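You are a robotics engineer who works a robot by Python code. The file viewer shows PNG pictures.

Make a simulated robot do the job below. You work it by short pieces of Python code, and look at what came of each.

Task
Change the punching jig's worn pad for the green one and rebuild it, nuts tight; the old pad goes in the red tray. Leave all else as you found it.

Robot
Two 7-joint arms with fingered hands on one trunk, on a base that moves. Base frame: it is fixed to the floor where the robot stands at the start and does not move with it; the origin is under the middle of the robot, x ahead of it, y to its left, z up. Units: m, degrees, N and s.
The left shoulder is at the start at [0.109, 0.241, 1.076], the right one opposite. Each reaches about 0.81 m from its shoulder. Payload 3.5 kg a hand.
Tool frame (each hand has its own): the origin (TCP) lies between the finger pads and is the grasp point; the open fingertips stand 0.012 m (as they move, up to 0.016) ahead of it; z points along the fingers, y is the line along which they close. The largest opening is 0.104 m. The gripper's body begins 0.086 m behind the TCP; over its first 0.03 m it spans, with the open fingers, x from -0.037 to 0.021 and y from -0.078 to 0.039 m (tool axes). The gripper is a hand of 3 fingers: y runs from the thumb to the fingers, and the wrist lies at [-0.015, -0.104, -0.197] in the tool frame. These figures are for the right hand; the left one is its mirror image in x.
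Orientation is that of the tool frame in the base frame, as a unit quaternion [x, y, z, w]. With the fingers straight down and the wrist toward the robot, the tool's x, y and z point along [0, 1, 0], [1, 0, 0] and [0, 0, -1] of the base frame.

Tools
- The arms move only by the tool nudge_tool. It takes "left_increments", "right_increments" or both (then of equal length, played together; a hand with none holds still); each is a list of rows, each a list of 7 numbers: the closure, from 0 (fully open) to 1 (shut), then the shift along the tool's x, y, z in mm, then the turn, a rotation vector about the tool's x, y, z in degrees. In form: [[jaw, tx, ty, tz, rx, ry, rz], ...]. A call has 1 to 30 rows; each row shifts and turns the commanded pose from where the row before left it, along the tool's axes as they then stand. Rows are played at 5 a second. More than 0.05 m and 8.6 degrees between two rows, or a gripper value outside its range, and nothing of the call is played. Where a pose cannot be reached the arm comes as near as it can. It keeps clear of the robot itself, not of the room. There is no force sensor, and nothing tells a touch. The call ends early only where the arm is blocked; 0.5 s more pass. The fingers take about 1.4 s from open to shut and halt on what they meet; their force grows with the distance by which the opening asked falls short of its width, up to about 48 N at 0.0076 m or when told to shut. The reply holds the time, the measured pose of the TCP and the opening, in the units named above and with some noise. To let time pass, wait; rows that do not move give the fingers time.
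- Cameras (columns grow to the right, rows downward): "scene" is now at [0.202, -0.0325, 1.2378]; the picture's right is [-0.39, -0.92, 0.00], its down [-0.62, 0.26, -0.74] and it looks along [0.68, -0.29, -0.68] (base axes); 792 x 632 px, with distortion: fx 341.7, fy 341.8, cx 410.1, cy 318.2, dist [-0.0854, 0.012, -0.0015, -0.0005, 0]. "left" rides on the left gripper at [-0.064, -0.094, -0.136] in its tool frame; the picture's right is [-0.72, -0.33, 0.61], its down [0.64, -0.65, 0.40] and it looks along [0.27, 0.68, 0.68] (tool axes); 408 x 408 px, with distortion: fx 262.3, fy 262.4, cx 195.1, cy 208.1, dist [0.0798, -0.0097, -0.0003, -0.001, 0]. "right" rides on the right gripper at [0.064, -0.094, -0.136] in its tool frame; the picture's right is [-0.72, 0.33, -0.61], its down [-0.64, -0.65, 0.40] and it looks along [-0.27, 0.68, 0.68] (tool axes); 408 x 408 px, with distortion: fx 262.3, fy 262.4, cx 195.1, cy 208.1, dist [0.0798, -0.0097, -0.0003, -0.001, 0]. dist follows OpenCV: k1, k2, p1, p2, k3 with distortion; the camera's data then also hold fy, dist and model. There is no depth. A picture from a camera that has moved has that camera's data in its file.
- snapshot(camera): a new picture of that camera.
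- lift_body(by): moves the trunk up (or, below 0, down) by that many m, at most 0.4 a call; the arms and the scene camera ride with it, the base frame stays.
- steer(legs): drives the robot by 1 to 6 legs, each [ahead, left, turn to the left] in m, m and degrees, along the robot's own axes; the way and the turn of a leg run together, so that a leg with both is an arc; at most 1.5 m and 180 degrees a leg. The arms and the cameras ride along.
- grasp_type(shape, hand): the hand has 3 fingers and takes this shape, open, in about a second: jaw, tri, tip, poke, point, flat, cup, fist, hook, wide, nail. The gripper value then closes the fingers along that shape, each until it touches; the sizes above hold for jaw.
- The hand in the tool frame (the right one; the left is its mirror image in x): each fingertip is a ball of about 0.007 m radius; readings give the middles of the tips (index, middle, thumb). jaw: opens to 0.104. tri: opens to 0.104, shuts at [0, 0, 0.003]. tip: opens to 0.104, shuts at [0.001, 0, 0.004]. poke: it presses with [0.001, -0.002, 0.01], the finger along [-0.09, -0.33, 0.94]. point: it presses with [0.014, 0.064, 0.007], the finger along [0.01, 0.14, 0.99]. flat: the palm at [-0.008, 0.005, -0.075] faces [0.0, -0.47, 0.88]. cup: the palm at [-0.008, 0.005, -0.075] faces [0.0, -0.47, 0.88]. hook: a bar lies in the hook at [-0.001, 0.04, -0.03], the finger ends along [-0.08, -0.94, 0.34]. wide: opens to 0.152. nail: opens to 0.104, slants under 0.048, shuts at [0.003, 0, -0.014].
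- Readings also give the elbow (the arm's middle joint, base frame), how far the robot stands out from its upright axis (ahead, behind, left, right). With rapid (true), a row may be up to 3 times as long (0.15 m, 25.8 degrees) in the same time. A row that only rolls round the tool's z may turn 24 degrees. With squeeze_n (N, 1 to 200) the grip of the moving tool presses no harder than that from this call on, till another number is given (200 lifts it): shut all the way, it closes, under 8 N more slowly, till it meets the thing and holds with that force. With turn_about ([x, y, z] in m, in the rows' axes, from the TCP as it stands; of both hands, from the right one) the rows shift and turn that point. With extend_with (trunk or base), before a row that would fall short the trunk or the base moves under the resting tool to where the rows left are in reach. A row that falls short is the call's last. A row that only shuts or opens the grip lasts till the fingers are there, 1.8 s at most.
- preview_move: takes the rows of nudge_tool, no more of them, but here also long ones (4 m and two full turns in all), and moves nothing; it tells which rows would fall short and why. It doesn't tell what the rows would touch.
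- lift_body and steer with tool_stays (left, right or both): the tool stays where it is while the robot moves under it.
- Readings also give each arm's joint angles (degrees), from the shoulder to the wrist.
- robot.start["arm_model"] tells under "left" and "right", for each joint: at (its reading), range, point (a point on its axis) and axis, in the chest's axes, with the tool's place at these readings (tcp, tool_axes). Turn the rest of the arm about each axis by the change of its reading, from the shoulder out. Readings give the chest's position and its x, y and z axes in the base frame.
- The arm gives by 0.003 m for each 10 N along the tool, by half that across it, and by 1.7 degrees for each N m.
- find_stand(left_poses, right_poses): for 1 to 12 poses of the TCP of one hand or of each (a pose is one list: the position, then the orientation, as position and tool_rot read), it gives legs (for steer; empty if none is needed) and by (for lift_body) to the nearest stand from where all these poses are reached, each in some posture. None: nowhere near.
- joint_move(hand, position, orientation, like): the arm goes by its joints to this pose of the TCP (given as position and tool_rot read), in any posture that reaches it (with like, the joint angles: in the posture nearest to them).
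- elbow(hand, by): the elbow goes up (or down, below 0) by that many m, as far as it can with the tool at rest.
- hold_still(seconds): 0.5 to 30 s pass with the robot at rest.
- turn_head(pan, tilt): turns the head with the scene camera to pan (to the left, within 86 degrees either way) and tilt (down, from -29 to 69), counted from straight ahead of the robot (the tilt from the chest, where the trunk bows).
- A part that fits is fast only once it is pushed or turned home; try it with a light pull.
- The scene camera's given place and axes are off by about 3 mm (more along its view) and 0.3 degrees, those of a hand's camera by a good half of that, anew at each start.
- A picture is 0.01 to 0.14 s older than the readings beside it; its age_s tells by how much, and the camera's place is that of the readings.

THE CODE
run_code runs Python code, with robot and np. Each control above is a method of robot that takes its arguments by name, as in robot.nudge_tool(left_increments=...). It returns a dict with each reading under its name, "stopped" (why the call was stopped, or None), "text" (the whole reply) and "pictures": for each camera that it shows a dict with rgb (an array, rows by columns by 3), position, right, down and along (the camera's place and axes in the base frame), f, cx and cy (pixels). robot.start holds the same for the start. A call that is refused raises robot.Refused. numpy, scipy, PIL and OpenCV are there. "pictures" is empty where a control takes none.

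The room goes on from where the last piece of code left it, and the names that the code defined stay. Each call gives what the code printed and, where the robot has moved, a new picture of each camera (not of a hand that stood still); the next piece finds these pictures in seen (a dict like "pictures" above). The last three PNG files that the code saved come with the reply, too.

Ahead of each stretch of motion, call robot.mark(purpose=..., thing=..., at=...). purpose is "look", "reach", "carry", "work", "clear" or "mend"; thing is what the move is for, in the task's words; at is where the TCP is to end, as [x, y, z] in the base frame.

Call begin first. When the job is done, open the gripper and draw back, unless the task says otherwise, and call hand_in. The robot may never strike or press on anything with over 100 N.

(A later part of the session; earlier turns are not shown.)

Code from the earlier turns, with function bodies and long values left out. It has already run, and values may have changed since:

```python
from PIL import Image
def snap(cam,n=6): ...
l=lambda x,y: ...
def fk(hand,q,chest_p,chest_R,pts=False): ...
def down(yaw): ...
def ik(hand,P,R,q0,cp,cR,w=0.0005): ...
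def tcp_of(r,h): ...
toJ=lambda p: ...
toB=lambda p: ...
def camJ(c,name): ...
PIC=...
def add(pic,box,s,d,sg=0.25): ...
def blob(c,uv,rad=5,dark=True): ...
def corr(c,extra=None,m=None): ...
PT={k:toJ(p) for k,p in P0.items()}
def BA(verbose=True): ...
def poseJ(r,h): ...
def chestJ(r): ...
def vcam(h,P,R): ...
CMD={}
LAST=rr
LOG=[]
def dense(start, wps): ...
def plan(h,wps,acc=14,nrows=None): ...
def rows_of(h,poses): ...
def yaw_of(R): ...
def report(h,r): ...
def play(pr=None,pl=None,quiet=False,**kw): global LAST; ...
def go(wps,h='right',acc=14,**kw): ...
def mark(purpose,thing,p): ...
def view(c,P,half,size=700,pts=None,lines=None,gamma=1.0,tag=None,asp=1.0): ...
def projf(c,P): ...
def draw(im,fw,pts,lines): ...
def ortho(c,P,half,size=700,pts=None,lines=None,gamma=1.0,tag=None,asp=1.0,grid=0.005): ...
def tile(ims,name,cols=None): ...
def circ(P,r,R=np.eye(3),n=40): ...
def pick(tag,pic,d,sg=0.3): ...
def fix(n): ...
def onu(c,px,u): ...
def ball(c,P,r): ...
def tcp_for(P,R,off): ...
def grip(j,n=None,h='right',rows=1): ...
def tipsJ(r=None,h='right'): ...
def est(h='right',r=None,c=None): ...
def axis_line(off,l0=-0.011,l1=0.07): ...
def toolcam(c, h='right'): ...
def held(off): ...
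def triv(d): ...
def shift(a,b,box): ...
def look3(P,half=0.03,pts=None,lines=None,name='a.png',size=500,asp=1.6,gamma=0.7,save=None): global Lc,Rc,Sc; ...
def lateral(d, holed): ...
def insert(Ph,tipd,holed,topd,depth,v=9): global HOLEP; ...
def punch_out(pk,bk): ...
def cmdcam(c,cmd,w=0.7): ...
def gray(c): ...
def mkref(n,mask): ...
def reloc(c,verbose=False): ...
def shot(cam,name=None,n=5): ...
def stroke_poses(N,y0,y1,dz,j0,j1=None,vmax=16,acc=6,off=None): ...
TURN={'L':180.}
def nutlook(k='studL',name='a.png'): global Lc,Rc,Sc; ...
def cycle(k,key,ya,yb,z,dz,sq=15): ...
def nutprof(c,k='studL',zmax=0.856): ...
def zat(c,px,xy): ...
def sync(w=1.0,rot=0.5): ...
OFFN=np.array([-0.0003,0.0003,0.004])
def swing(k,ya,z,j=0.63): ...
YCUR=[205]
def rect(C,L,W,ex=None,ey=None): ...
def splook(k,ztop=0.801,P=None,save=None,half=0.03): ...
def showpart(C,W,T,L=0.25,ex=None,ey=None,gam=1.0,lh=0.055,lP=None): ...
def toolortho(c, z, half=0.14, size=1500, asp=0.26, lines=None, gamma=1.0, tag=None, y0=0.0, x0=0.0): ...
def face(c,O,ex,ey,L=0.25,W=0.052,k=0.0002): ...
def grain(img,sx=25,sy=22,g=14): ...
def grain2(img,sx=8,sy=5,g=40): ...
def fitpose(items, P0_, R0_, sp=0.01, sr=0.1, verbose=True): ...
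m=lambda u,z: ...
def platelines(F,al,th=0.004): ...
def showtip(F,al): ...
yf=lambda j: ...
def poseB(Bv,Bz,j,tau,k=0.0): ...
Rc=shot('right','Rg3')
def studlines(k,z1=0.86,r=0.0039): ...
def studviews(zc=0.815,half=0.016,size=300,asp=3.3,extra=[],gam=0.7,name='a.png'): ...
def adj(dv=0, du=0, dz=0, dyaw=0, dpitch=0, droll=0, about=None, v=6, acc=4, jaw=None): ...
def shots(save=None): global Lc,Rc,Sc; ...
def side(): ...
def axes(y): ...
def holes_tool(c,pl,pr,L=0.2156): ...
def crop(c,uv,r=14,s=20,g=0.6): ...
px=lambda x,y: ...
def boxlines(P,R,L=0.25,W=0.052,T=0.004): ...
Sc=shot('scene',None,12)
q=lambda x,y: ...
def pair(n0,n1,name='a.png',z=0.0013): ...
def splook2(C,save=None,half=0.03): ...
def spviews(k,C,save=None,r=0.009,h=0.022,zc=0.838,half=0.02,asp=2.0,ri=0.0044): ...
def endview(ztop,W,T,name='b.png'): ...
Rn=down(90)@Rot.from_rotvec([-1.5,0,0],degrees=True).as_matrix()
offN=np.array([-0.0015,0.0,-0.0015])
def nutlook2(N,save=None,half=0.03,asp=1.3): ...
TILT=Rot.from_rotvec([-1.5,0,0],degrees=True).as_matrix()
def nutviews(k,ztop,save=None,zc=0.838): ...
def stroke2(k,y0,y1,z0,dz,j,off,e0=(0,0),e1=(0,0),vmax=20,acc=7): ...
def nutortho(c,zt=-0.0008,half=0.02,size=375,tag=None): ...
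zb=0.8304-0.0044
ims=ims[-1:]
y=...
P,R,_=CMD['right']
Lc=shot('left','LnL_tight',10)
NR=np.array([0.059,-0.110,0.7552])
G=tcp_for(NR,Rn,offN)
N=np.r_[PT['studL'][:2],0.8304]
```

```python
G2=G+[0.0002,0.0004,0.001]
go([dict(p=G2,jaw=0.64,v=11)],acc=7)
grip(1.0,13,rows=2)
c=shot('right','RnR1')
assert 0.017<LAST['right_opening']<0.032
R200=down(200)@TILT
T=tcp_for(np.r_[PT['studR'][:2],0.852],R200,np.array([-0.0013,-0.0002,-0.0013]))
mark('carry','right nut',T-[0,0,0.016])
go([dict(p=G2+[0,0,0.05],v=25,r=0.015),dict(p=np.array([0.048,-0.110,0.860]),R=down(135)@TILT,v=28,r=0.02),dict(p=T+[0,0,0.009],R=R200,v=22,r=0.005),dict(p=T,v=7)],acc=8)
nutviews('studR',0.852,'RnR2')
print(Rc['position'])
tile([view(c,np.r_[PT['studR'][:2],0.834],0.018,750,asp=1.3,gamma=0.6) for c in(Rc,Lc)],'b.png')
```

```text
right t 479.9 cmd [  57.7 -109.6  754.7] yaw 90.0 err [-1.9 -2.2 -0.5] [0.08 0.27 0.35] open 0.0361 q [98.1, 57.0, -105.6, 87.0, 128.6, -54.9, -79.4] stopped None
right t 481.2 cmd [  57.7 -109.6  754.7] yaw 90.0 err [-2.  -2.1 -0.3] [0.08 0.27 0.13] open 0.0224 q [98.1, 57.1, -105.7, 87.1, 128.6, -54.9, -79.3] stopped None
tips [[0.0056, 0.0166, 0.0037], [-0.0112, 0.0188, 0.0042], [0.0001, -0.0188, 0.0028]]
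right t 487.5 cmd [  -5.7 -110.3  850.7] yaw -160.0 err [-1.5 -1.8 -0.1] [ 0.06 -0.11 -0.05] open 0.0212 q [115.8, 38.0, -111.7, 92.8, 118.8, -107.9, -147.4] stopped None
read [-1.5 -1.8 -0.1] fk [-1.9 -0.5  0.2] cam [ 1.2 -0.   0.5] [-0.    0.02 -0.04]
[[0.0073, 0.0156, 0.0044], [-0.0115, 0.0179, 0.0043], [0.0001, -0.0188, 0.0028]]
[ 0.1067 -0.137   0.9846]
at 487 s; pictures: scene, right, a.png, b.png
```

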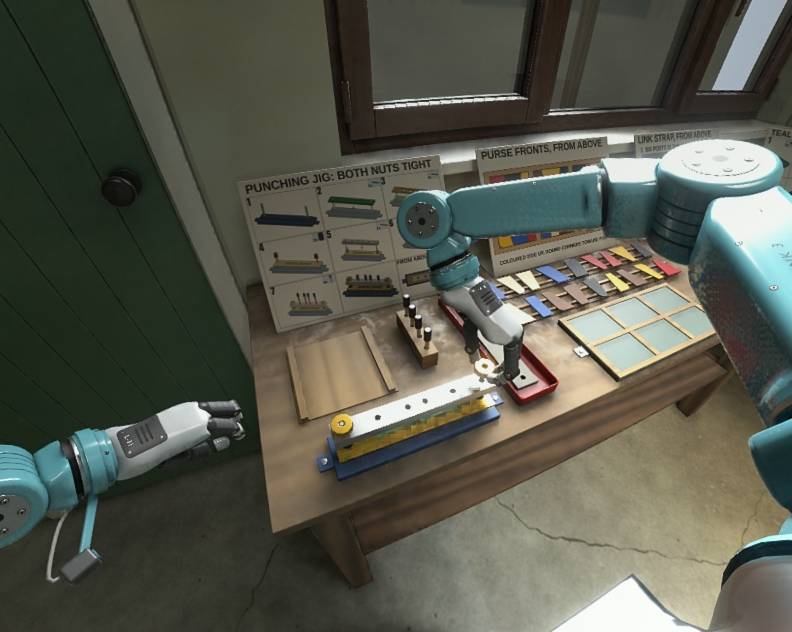

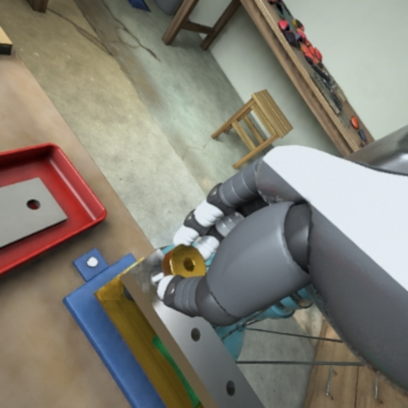

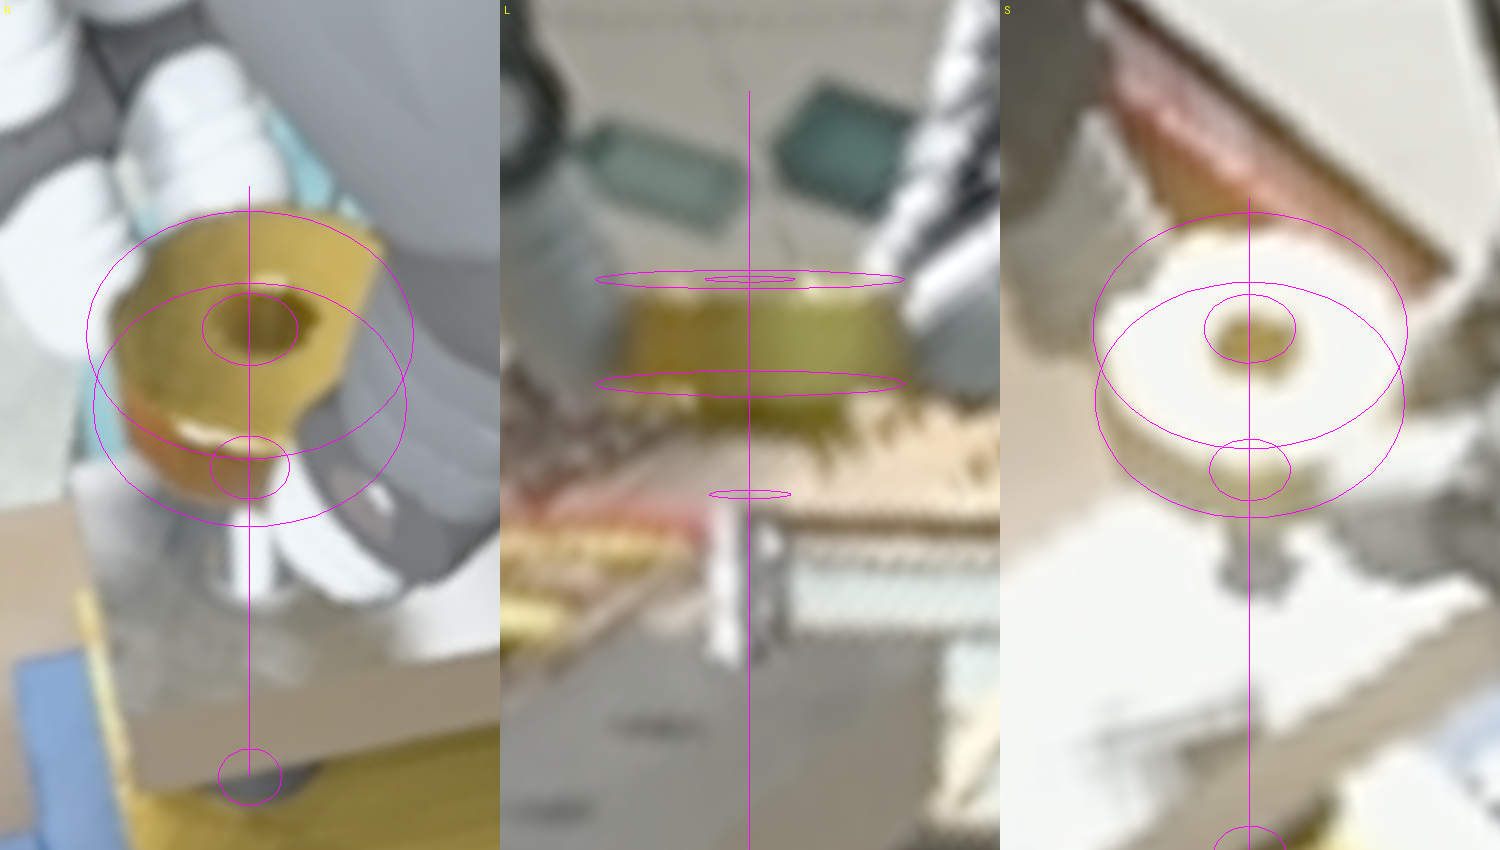

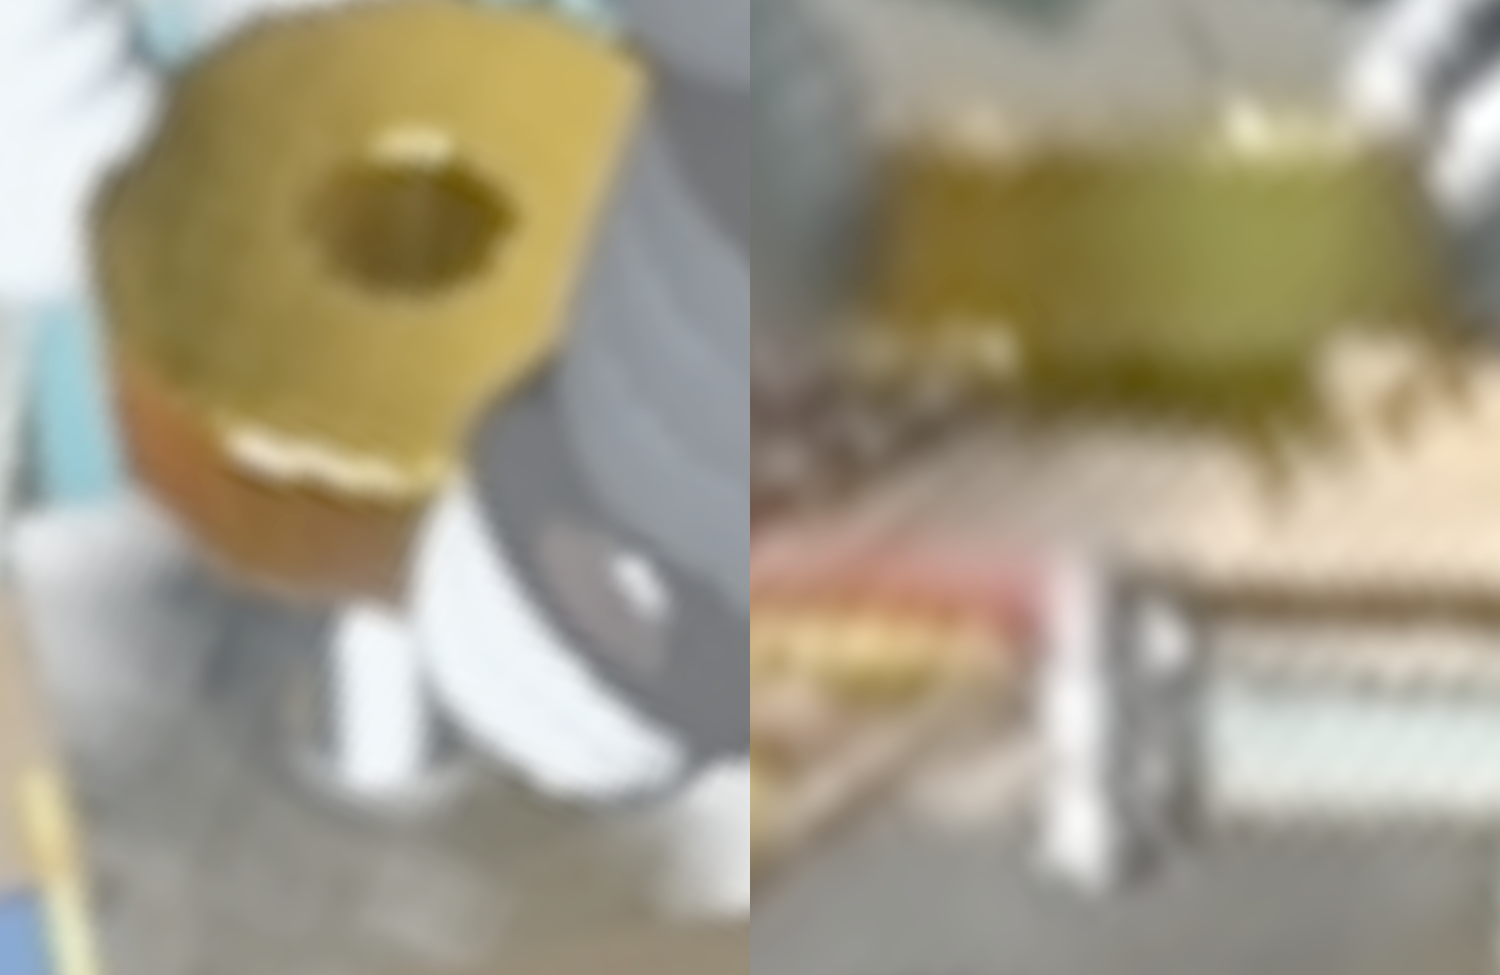

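```python
adj(2.35,-2.05,-3.8,v=4)
nutviews('studR',0.848,'RnR3',zc=0.836)
tile([view(c,np.r_[PT['studR'][:2],0.834],0.018,750,asp=1.3,gamma=0.6) for c in(Rc,Lc)],'b.png')
```

```text
right t 488.1 cmd [  -3.3 -112.4  846.9] yaw -160.0 err [-0.9 -1.2  0.3] [ 0.01  0.05 -0.13] open 0.0212 q [115.3, 37.9, -111.8, 91.9, 118.3, -107.9, -148.2] stopped None
read [-0.9 -1.2  0.3] fk [-1.7 -0.7  0.4] cam [ 1.6 -1.6  0.1] [ 0.16  0.06 -0.16]
[[0.0073, 0.0156, 0.0044], [-0.0115, 0.0179, 0.0043], [0.0008, -0.0198, 0.0037]]
at 488 s; pictures: scene, right, a.png, b.png
```

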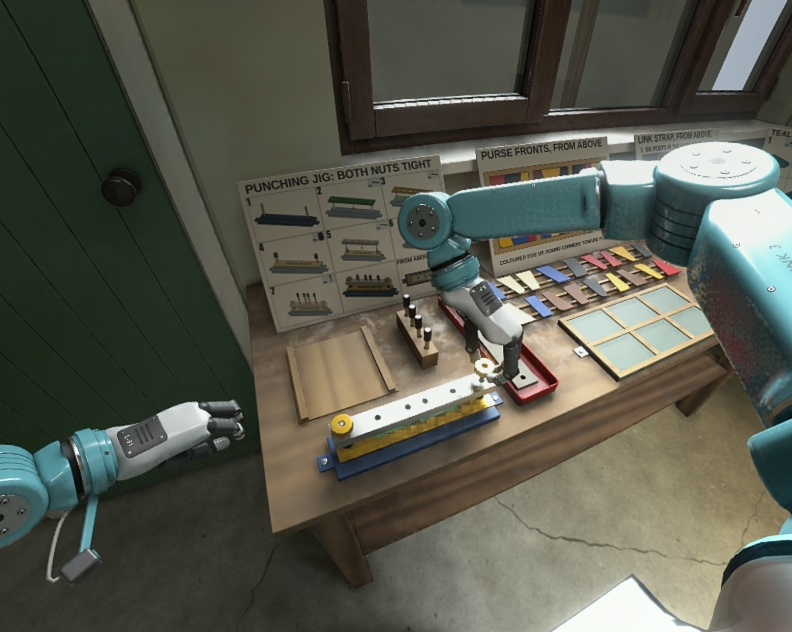

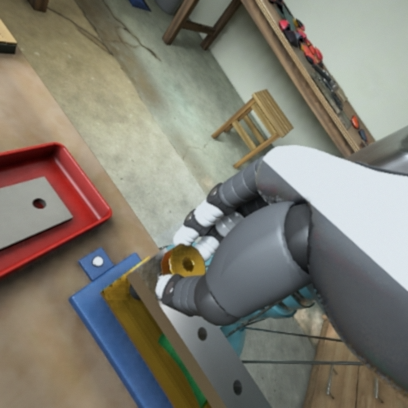

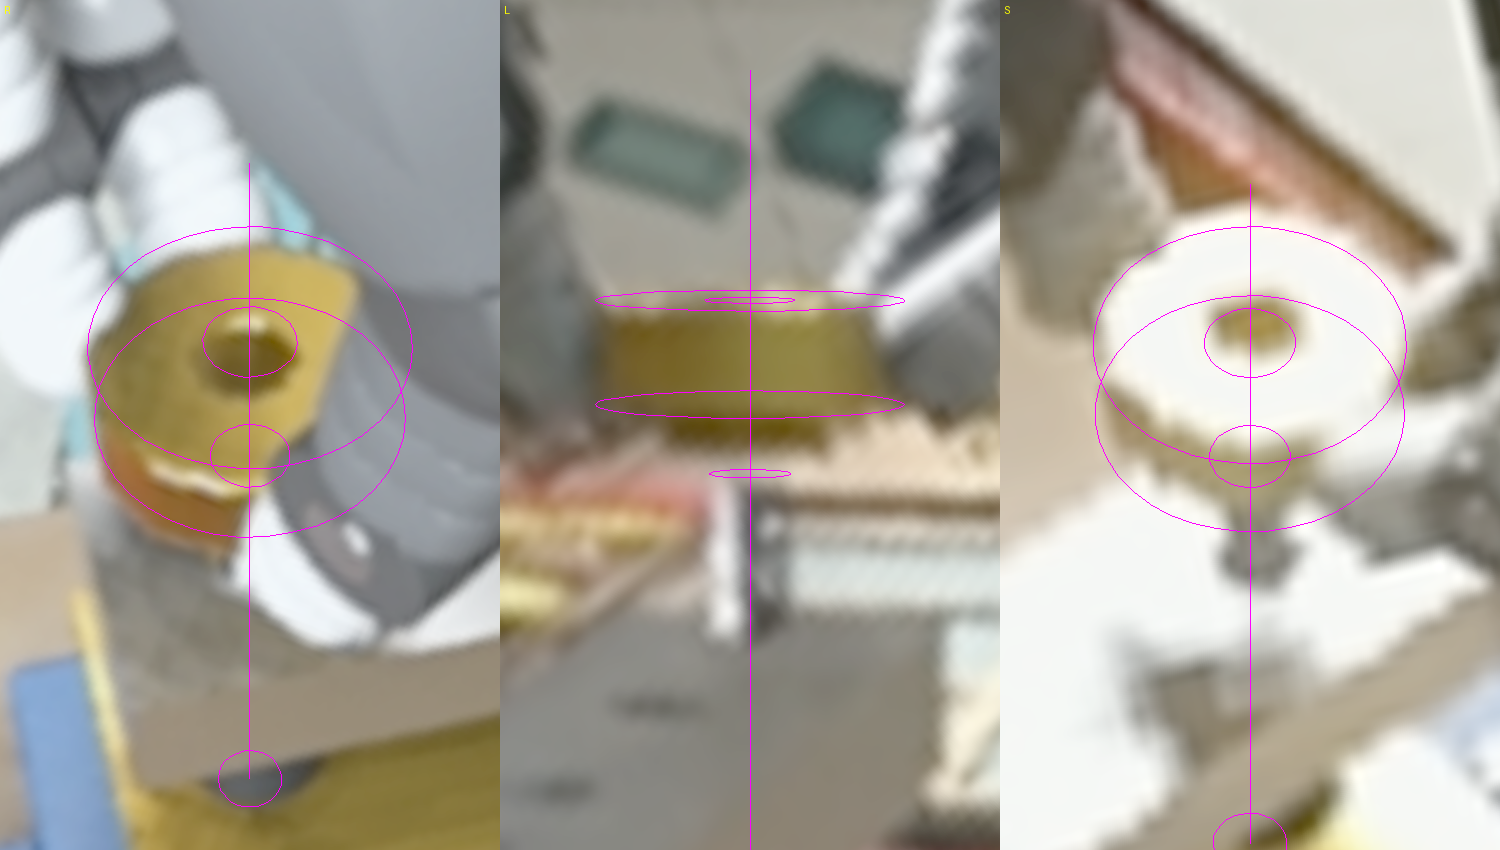

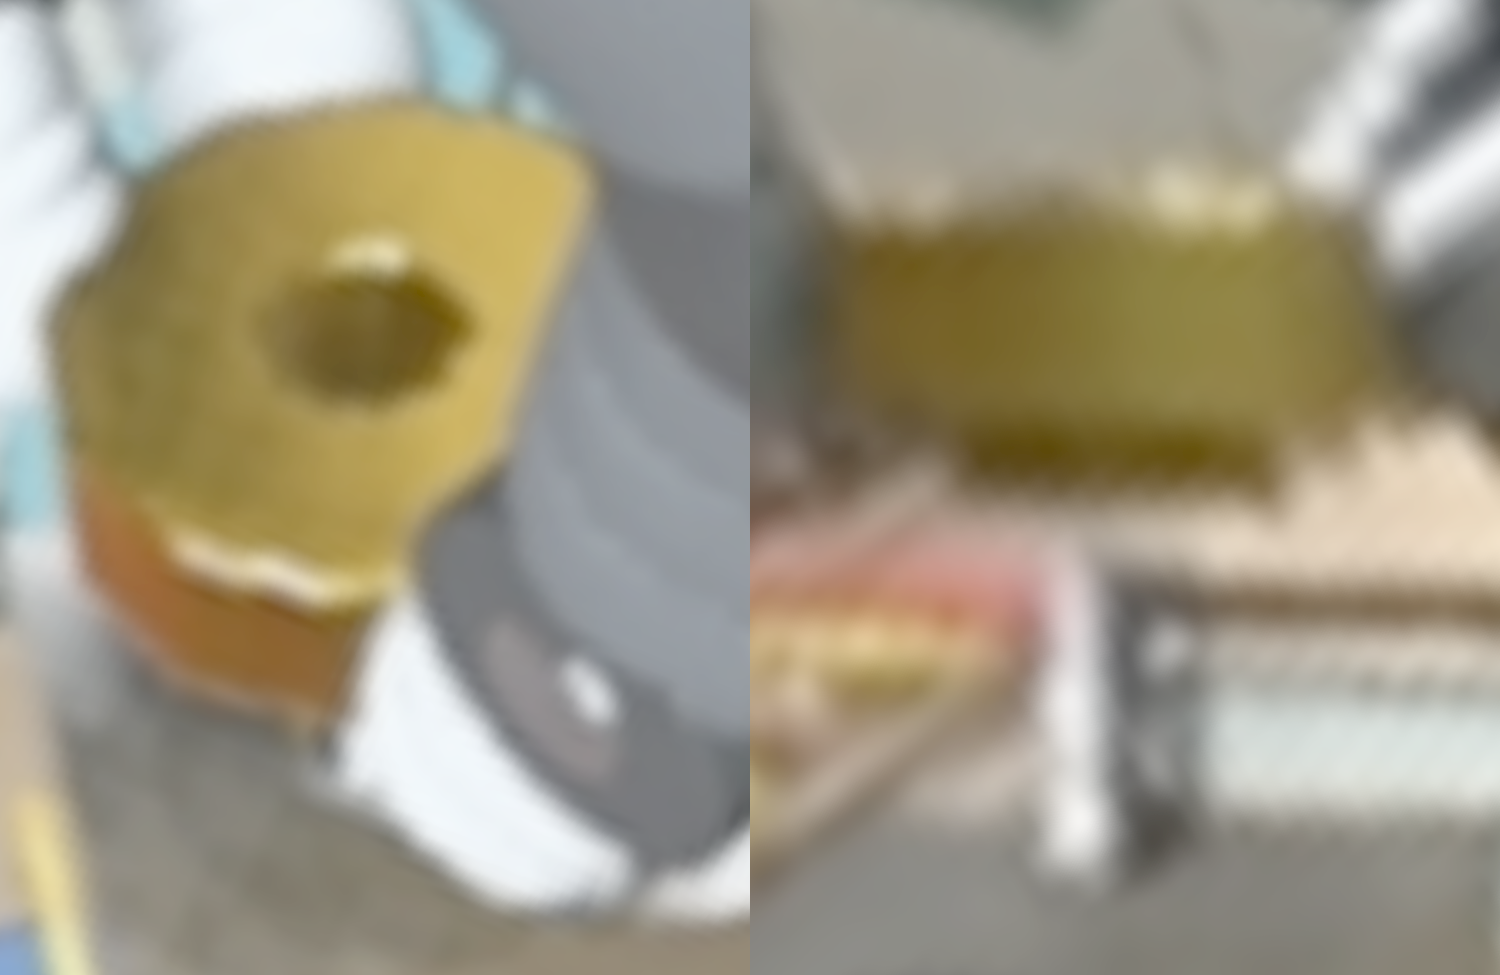

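```python
P,R,j=CMD['right'];P=P.copy()
dv,du=-0.0003,0.0002
play([(P+[dv,du,-z*1e-3],R,j) for z in(0.7,2,4,6.5,9,11,12.3)])
nutviews('studR',0.8358)
print(nutprof(Lc,'studR'));print(LAST['right_fingertips'])
print(CMD['right'][0], CMD['right'][1].T@(np.r_[PT['studR'][:2],0.831]-CMD['right'][0]))
```

```text
right t 489.8 cmd [  -3.6 -112.2  834.6] yaw -160.0 err [-0.6 -0.9  0.7] [0.02 0.05 0.04] open 0.0211 q [114.4, 37.4, -113.1, 91.6, 117.6, -106.2, -148.7] stopped None
read [-0.6 -0.9  0.7] fk [-1.  -1.1  0.2] cam [ 1.7  0.4 -0. ] [ 0.03  0.07 -0.08]
[[0.0069, 0.0153, 0.0041], [-0.0115, 0.0179, 0.0043], [0.0003, -0.0187, 0.003]]
(np.float64(823.1), np.float64(835.9))
[[0.0069, 0.0153, 0.0041], [-0.0115, 0.0179, 0.0043], [0.0003, -0.0187, 0.003]]
[-0.0036 -0.1122  0.8346] [-0.0037  0.001   0.0036]
at 490 s; pictures: scene, right, a.png
```

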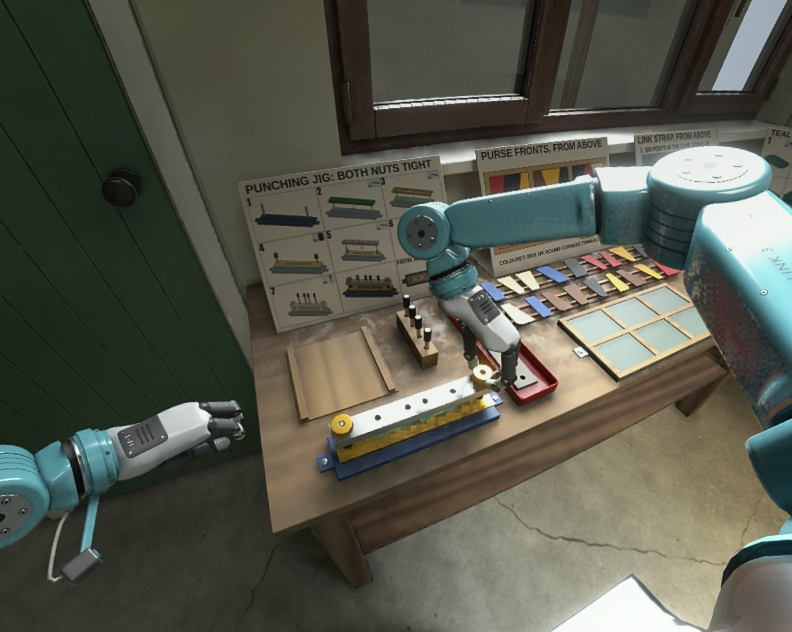

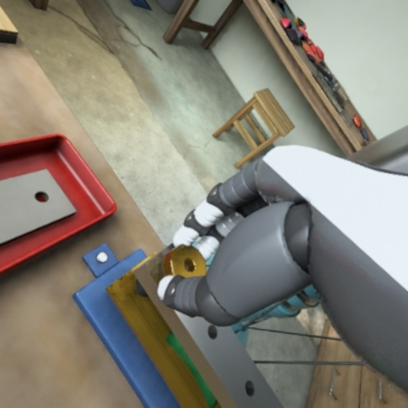

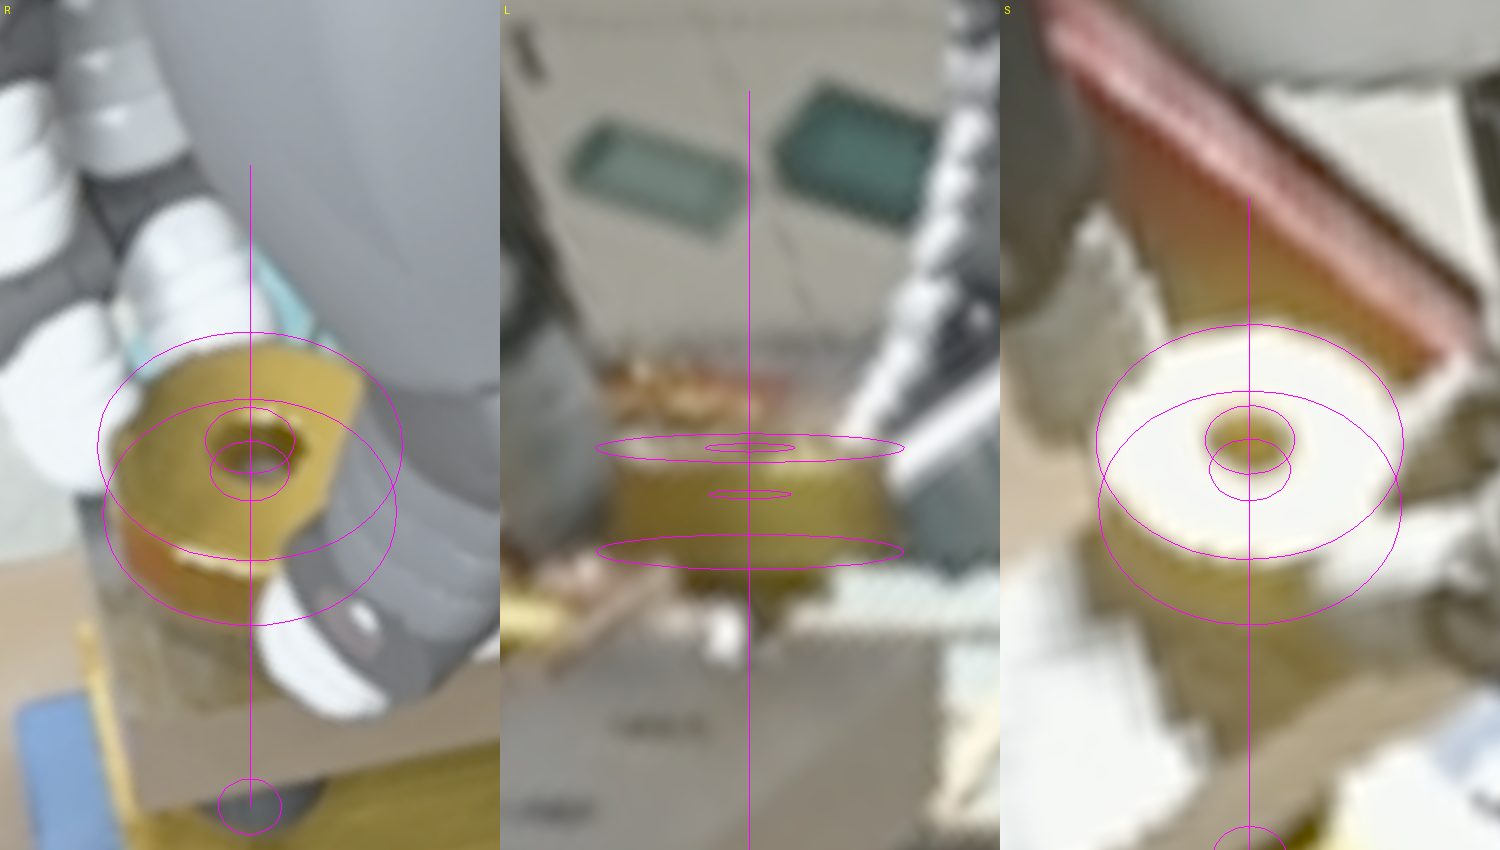

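```python
c=shot('right',None,8)
im=nutortho(c,tag='now',size=700)
tile([im],'a.png')
R=CMD['right'][1];print(R.round(3))
print([ (l[1][0].round(4), l[2]['time'] if 'time' in l[2] else None) for l in LOG[-30:]])
```

```text
[[ 0.342 -0.939 -0.025]
 [-0.94  -0.342 -0.009]
 [-0.     0.026 -1.   ]]
[(array([-0.004 ,  0.104 ,  0.8342]), None), (array([-0.0023,  0.1074,  0.8328]), None), (array([-0.0032,  0.1068,  0.8333]), None), (array([-0.0032,  0.1068,  0.8326]), None), (array([-0.0032,  0.1068,  0.8318]), None), (array([-0.0032,  0.1068,  0.8311]), None), (array([-0.0032,  0.1068,  0.8304]), None), (array([-0.0028,  0.1061,  0.8307]), None), (array([-0.0028,  0.1061,  0.8307]), None), (array([-0.0033,  0.106 ,  0.8304]), None), (array([-0.0035,  0.1062,  0.8303]), None), (array([-0.0035,  0.1065,  0.8301]), None), (array([-0.0035,  0.1067,  0.8301]), None), (array([-0.0033,  0.1068,  0.83  ]), None), (array([-0.0032,  0.1068,  0.8299]), None), (array([-0.0035,  0.1063,  0.83  ]), None), (array([-0.0035,  0.1063,  0.83  ]), None), (array([-0.0036,  0.1064,  0.83  ]), None), (array([-0.0035,  0.1065,  0.83  ]), None), (array([-0.0035,  0.1066,  0.83  ]), None), (array([-0.0035,  0.1066,  0.83  ]), None), (array([-0.0034,  0.1067,  0.83  ]), None), (array([-0.0033,  0.1068,  0.83  ]), None), (array([-0.0033,  0.1068,  0.83  ]), None), (array([ 0.0575, -0.11  ,  0.7737]), None), (array([ 0.0577, -0.1096,  0.7547]), None), (array([ 0.0577, -0.1096,  0.7547]), None), (array([-0.0057, -0.1103,  0.8507]), None), (array([-0.0033, -0.1124,  0.8469]), None), (array([-0.0036, -0.1122,  0.8346]), None)]
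at 490 s; pictures: a.png
```

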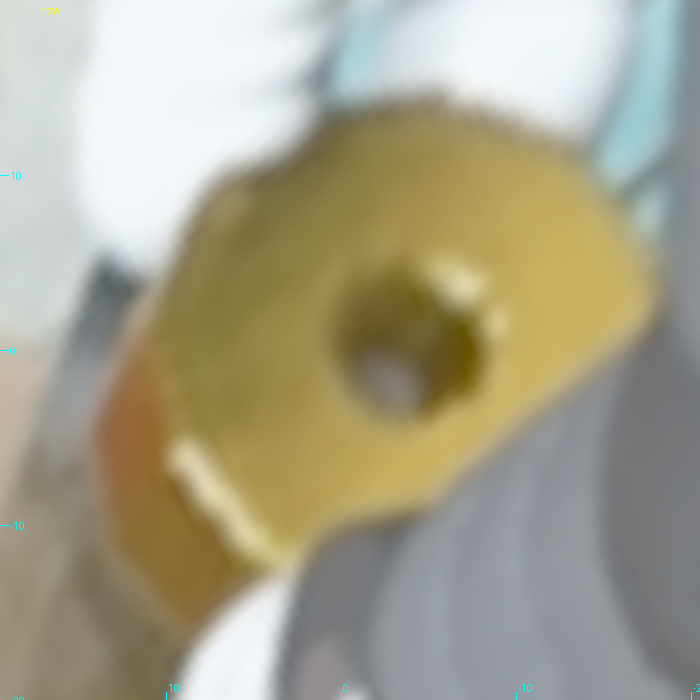

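```python
off=np.array([-0.0034,0.0006,0.004]);P,R,j=CMD['right']
N=P+R@off;e0=N[:2]-PT['studR'][:2];print(N,e0)
pp=stroke2('studR',200,-15,N[2],-0.0012,1.0,off,e0,(0,0))
print(len(pp),pp[0][0],pp[-1][0])
mark('work','right nut',pp[-1][0])
play(pp);YCUR[0]=-15;TURN['Ron']=-215
nutviews('studR',0.8350)
print(nutprof(Lc,'studR'));print(LAST['right_fingertips'])
```

```text
[-0.0054 -0.1092  0.8306] [ 0.0004 -0.0002]
14 [-0.004  -0.1123  0.8346] [-0.0056 -0.1056  0.8334]
right t 493.0 cmd [  -5.6 -105.6  833.4] yaw -15.0 err [-0.6 -0.8  1. ] [ 0.32 -0.01 -0.06] open 0.0217 q [110.8, 65.7, -108.4, 142.2, 44.3, -83.1, 97.6] stopped None
read [-0.6 -0.8  1. ] fk [-0.5 -0.2  1.9] cam [ 1.4 -0.8 -0. ] [ 0.31 -0.03 -0.05]
[[0.0074, 0.0158, 0.003], [-0.0105, 0.0187, 0.0036], [0.0014, -0.0185, 0.0027]]
(np.float64(821.6), np.float64(835.1))
[[0.0074, 0.0158, 0.003], [-0.0105, 0.0187, 0.0036], [0.0014, -0.0185, 0.0027]]
at 493 s; pictures: scene, right, a.png
```

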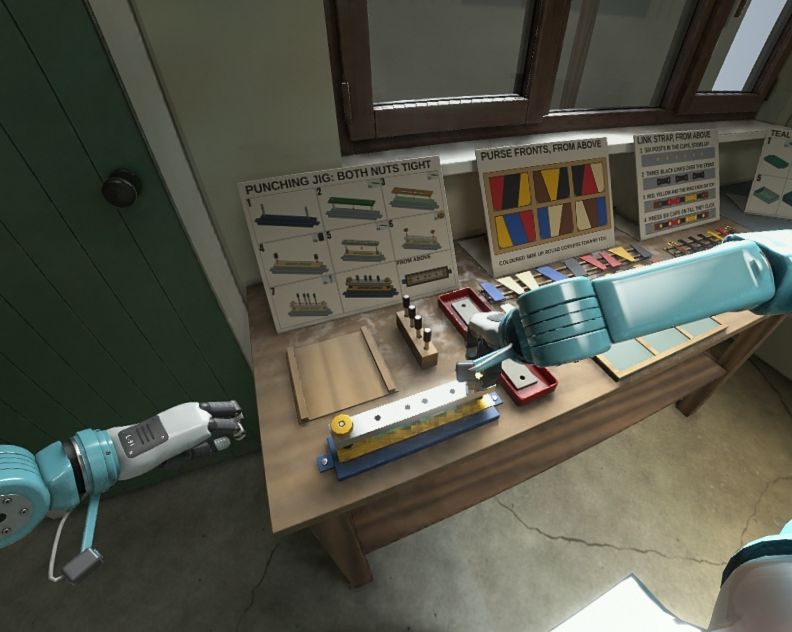

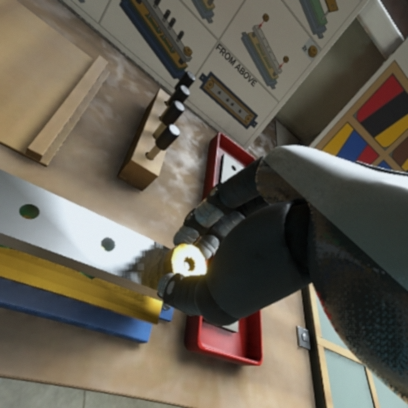

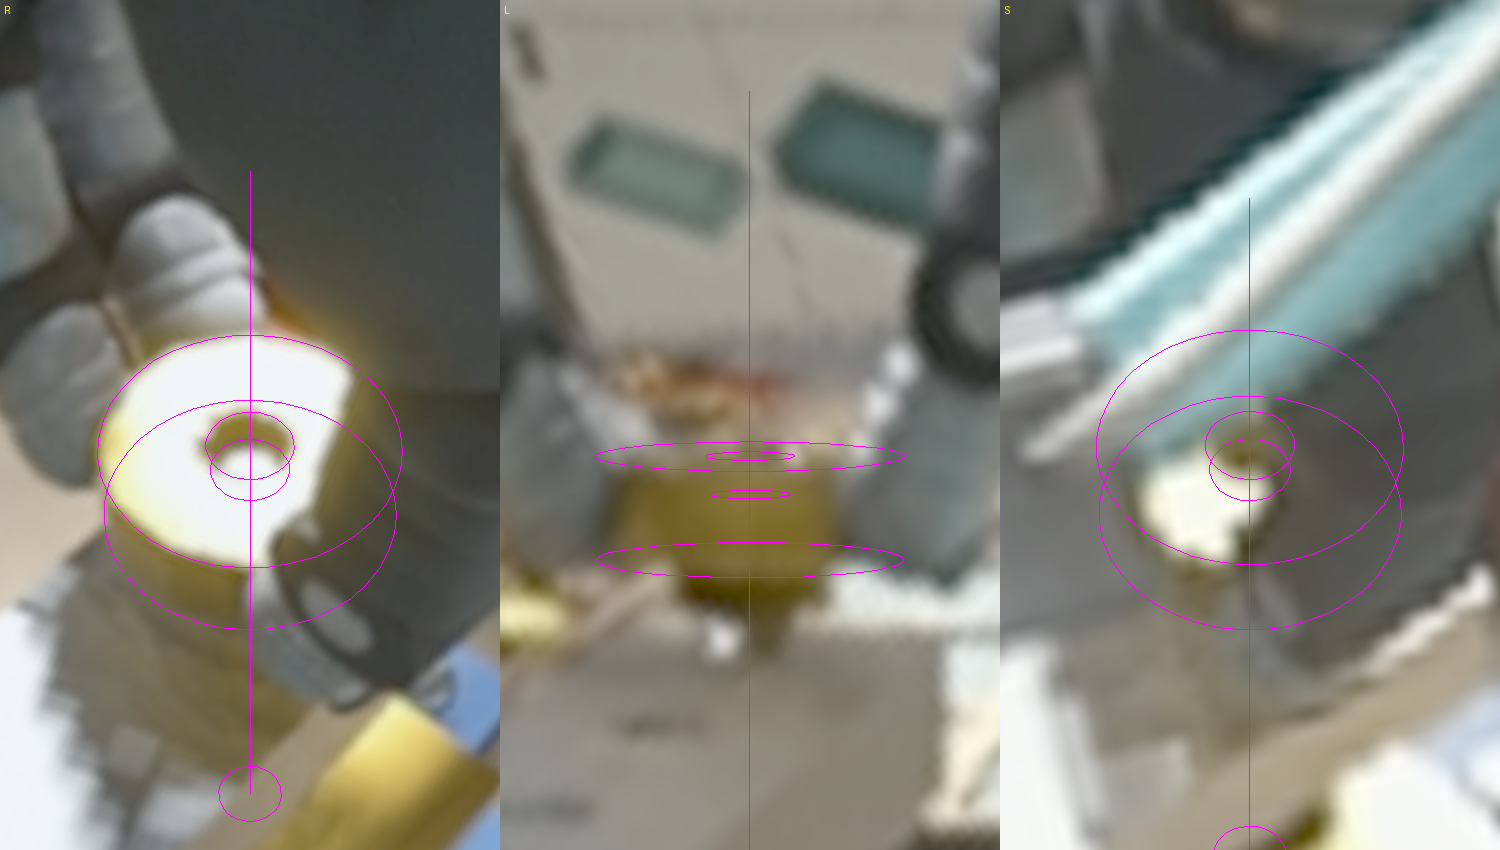

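```python
top=0.8350
cycle('studR','Ron',205,-15,top-0.0048,-0.00076,sq=14)
nutviews('studR',top-0.00076)
print(nutprof(Lc,'studR'));print(LAST['right_fingertips'])
```

```text
right t 501.0 cmd [  -6.1 -108.7  833.4] yaw -15.0 err [ 1.1 -1.5  0.5] [ 0.24 -0.09 -0.22] open 0.0212 q [105.9, 66.9, -103.6, 142.1, 43.4, -84.0, 95.7] stopped None
28 rows; turned -435
read [ 1.1 -1.5  0.5] fk [-0.2 -0.2  0.5] cam [-0.2 -0.   2.2] [ 0.25 -0.02 -0.22]
[[0.0058, 0.0172, 0.0047], [-0.0124, 0.016, 0.0042], [0.0012, -0.0193, 0.0027]]
(np.float64(821.3), np.float64(834.2))
[[0.0058, 0.0172, 0.0047], [-0.0124, 0.016, 0.0042], [0.0012, -0.0193, 0.0027]]
at 501 s; pictures: scene, a.png
```

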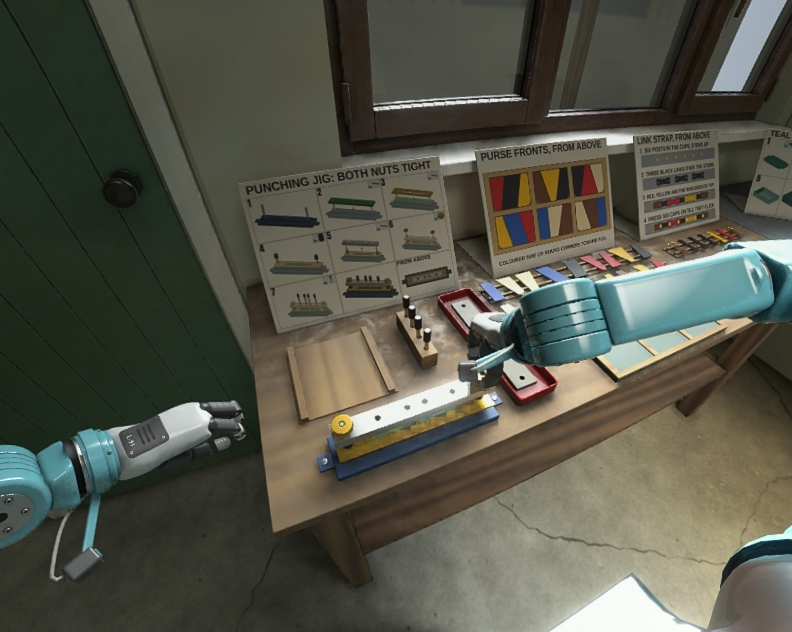

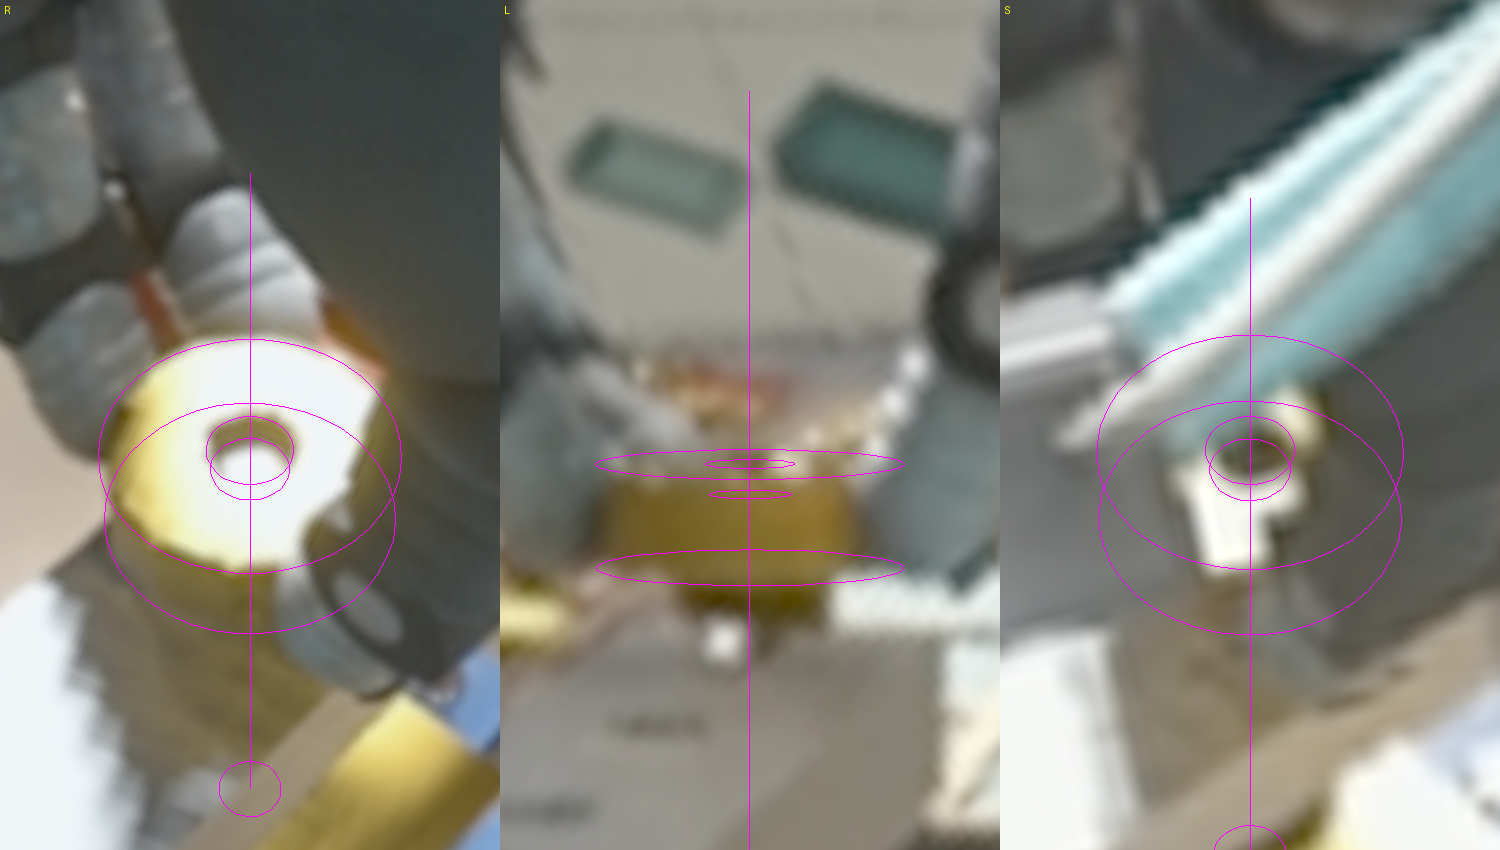

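```python
top=0.8342
for i in range(3):
    cycle('studR','Ron',205,-15,top-0.0048,-0.00076,sq=14);top-=0.00076
    pr=nutprof(shot('left'),'studR');print(pr,top,LAST['right_fingertips'])
    if abs(pr[1]-top*1e3)>0.8: break
nutviews('studR',top)
```

```text
right t 509.3 cmd [  -6.1 -108.7  832.6] yaw -15.0 err [-0.3 -1.1  1.2] [ 0.16 -0.17 -0.06] open 0.0214 q [108.6, 66.9, -106.7, 142.4, 43.4, -83.2, 96.5] stopped None
28 rows; turned -655
(np.float64(820.7), np.float64(833.9)) 0.8334400000000001 [[0.0063, 0.019, 0.0035], [-0.0102, 0.0162, 0.0041], [0.002, -0.0182, 0.0029]]
right t 517.3 cmd [  -6.1 -108.7  831.9] yaw -15.0 err [ 1.5 -1.1  0.2] [ 0.4  -0.26 -0.06] open 0.0201 q [107.1, 67.2, -104.8, 142.4, 43.4, -83.5, 96.0] stopped None
28 rows; turned -875
(np.float64(819.9), np.float64(833.2)) 0.8326800000000001 [[0.0069, 0.0166, 0.0036], [-0.0102, 0.0162, 0.0041], [0.0002, -0.0195, 0.0035]]
right t 525.5 cmd [  -6.1 -108.7  831.1] yaw -15.0 err [ 0.7 -0.2  1. ] [ 0.32 -0.17 -0.31] open 0.0206 q [104.7, 67.2, -102.8, 142.1, 42.9, -84.0, 95.5] stopped None
28 rows; turned -1095
(np.float64(819.6), np.float64(832.2)) 0.8319200000000001 [[0.0055, 0.0169, 0.0037], [-0.0109, 0.0153, 0.0045], [0.0028, -0.021, 0.0035]]
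read [ 0.7 -0.2  1. ] fk [-0.1 -1.5 -0.8] cam [-0.6 -0.9  1.1] [ 0.46 -0.14 -0.25]
[[0.0055, 0.0169, 0.0037], [-0.0109, 0.0153, 0.0045], [0.0028, -0.021, 0.0035]]
at 526 s; pictures: scene, a.png
```

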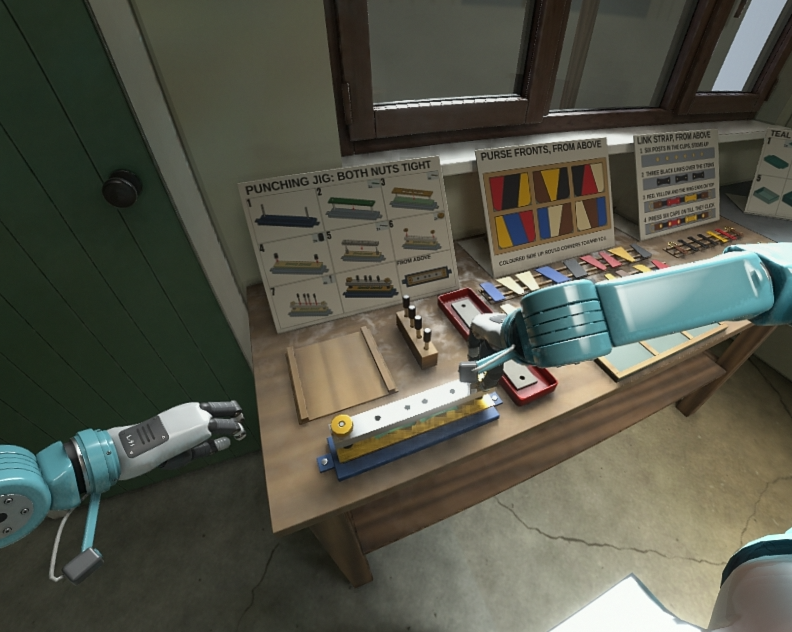

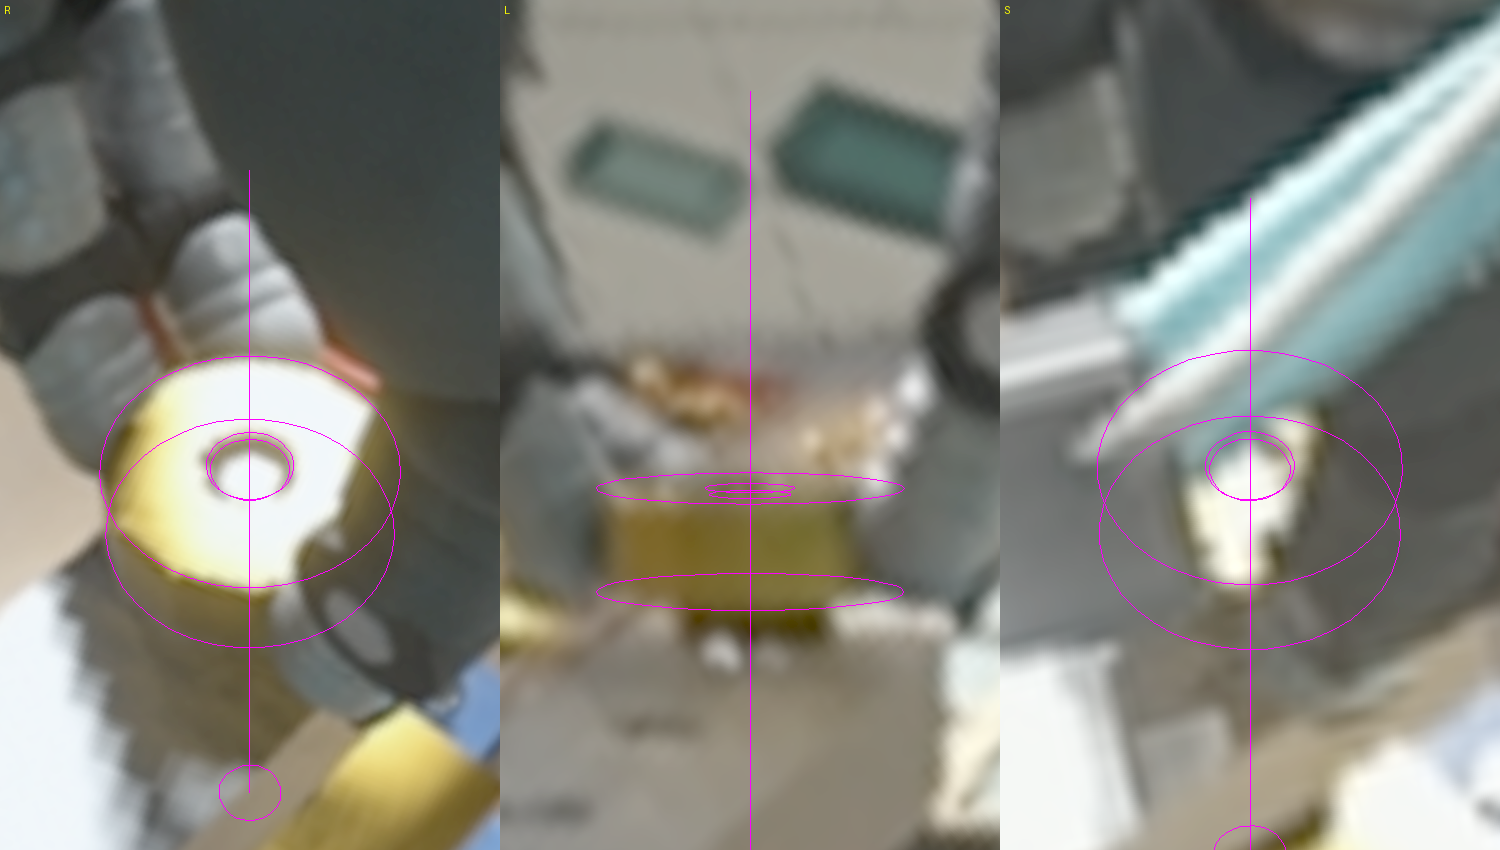

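```python
top=0.8320
cycle('studR','Ron',205,-15,top-0.0048,-0.00076,sq=14);top-=0.00076
pr=nutprof(shot('left'),'studR');print(pr,top,LAST['right_fingertips'])
nutviews('studR',top)
```

```text
right t 533.6 cmd [  -6.1 -108.7  830.4] yaw -15.0 err [ 1.1 -1.   0.2] [ 0.4  -0.26 -0.06] open 0.0207 q [104.0, 67.1, -102.8, 141.9, 42.2, -83.8, 95.6] stopped None
28 rows; turned -1315
(np.float64(817.4), np.float64(831.0)) 0.83124 [[0.0055, 0.0169, 0.0037], [-0.0118, 0.0157, 0.0047], [0.0016, -0.0207, 0.0017]]
read [ 1.1 -1.   0.2] fk [-0.2 -2.1 -0.5] cam [-0.5 -0.5 -0.3] [ 0.4  -0.23 -0.  ]
[[0.0055, 0.0169, 0.0037], [-0.0118, 0.0157, 0.0047], [0.0016, -0.0207, 0.0017]]
at 534 s; pictures: scene, a.png
```

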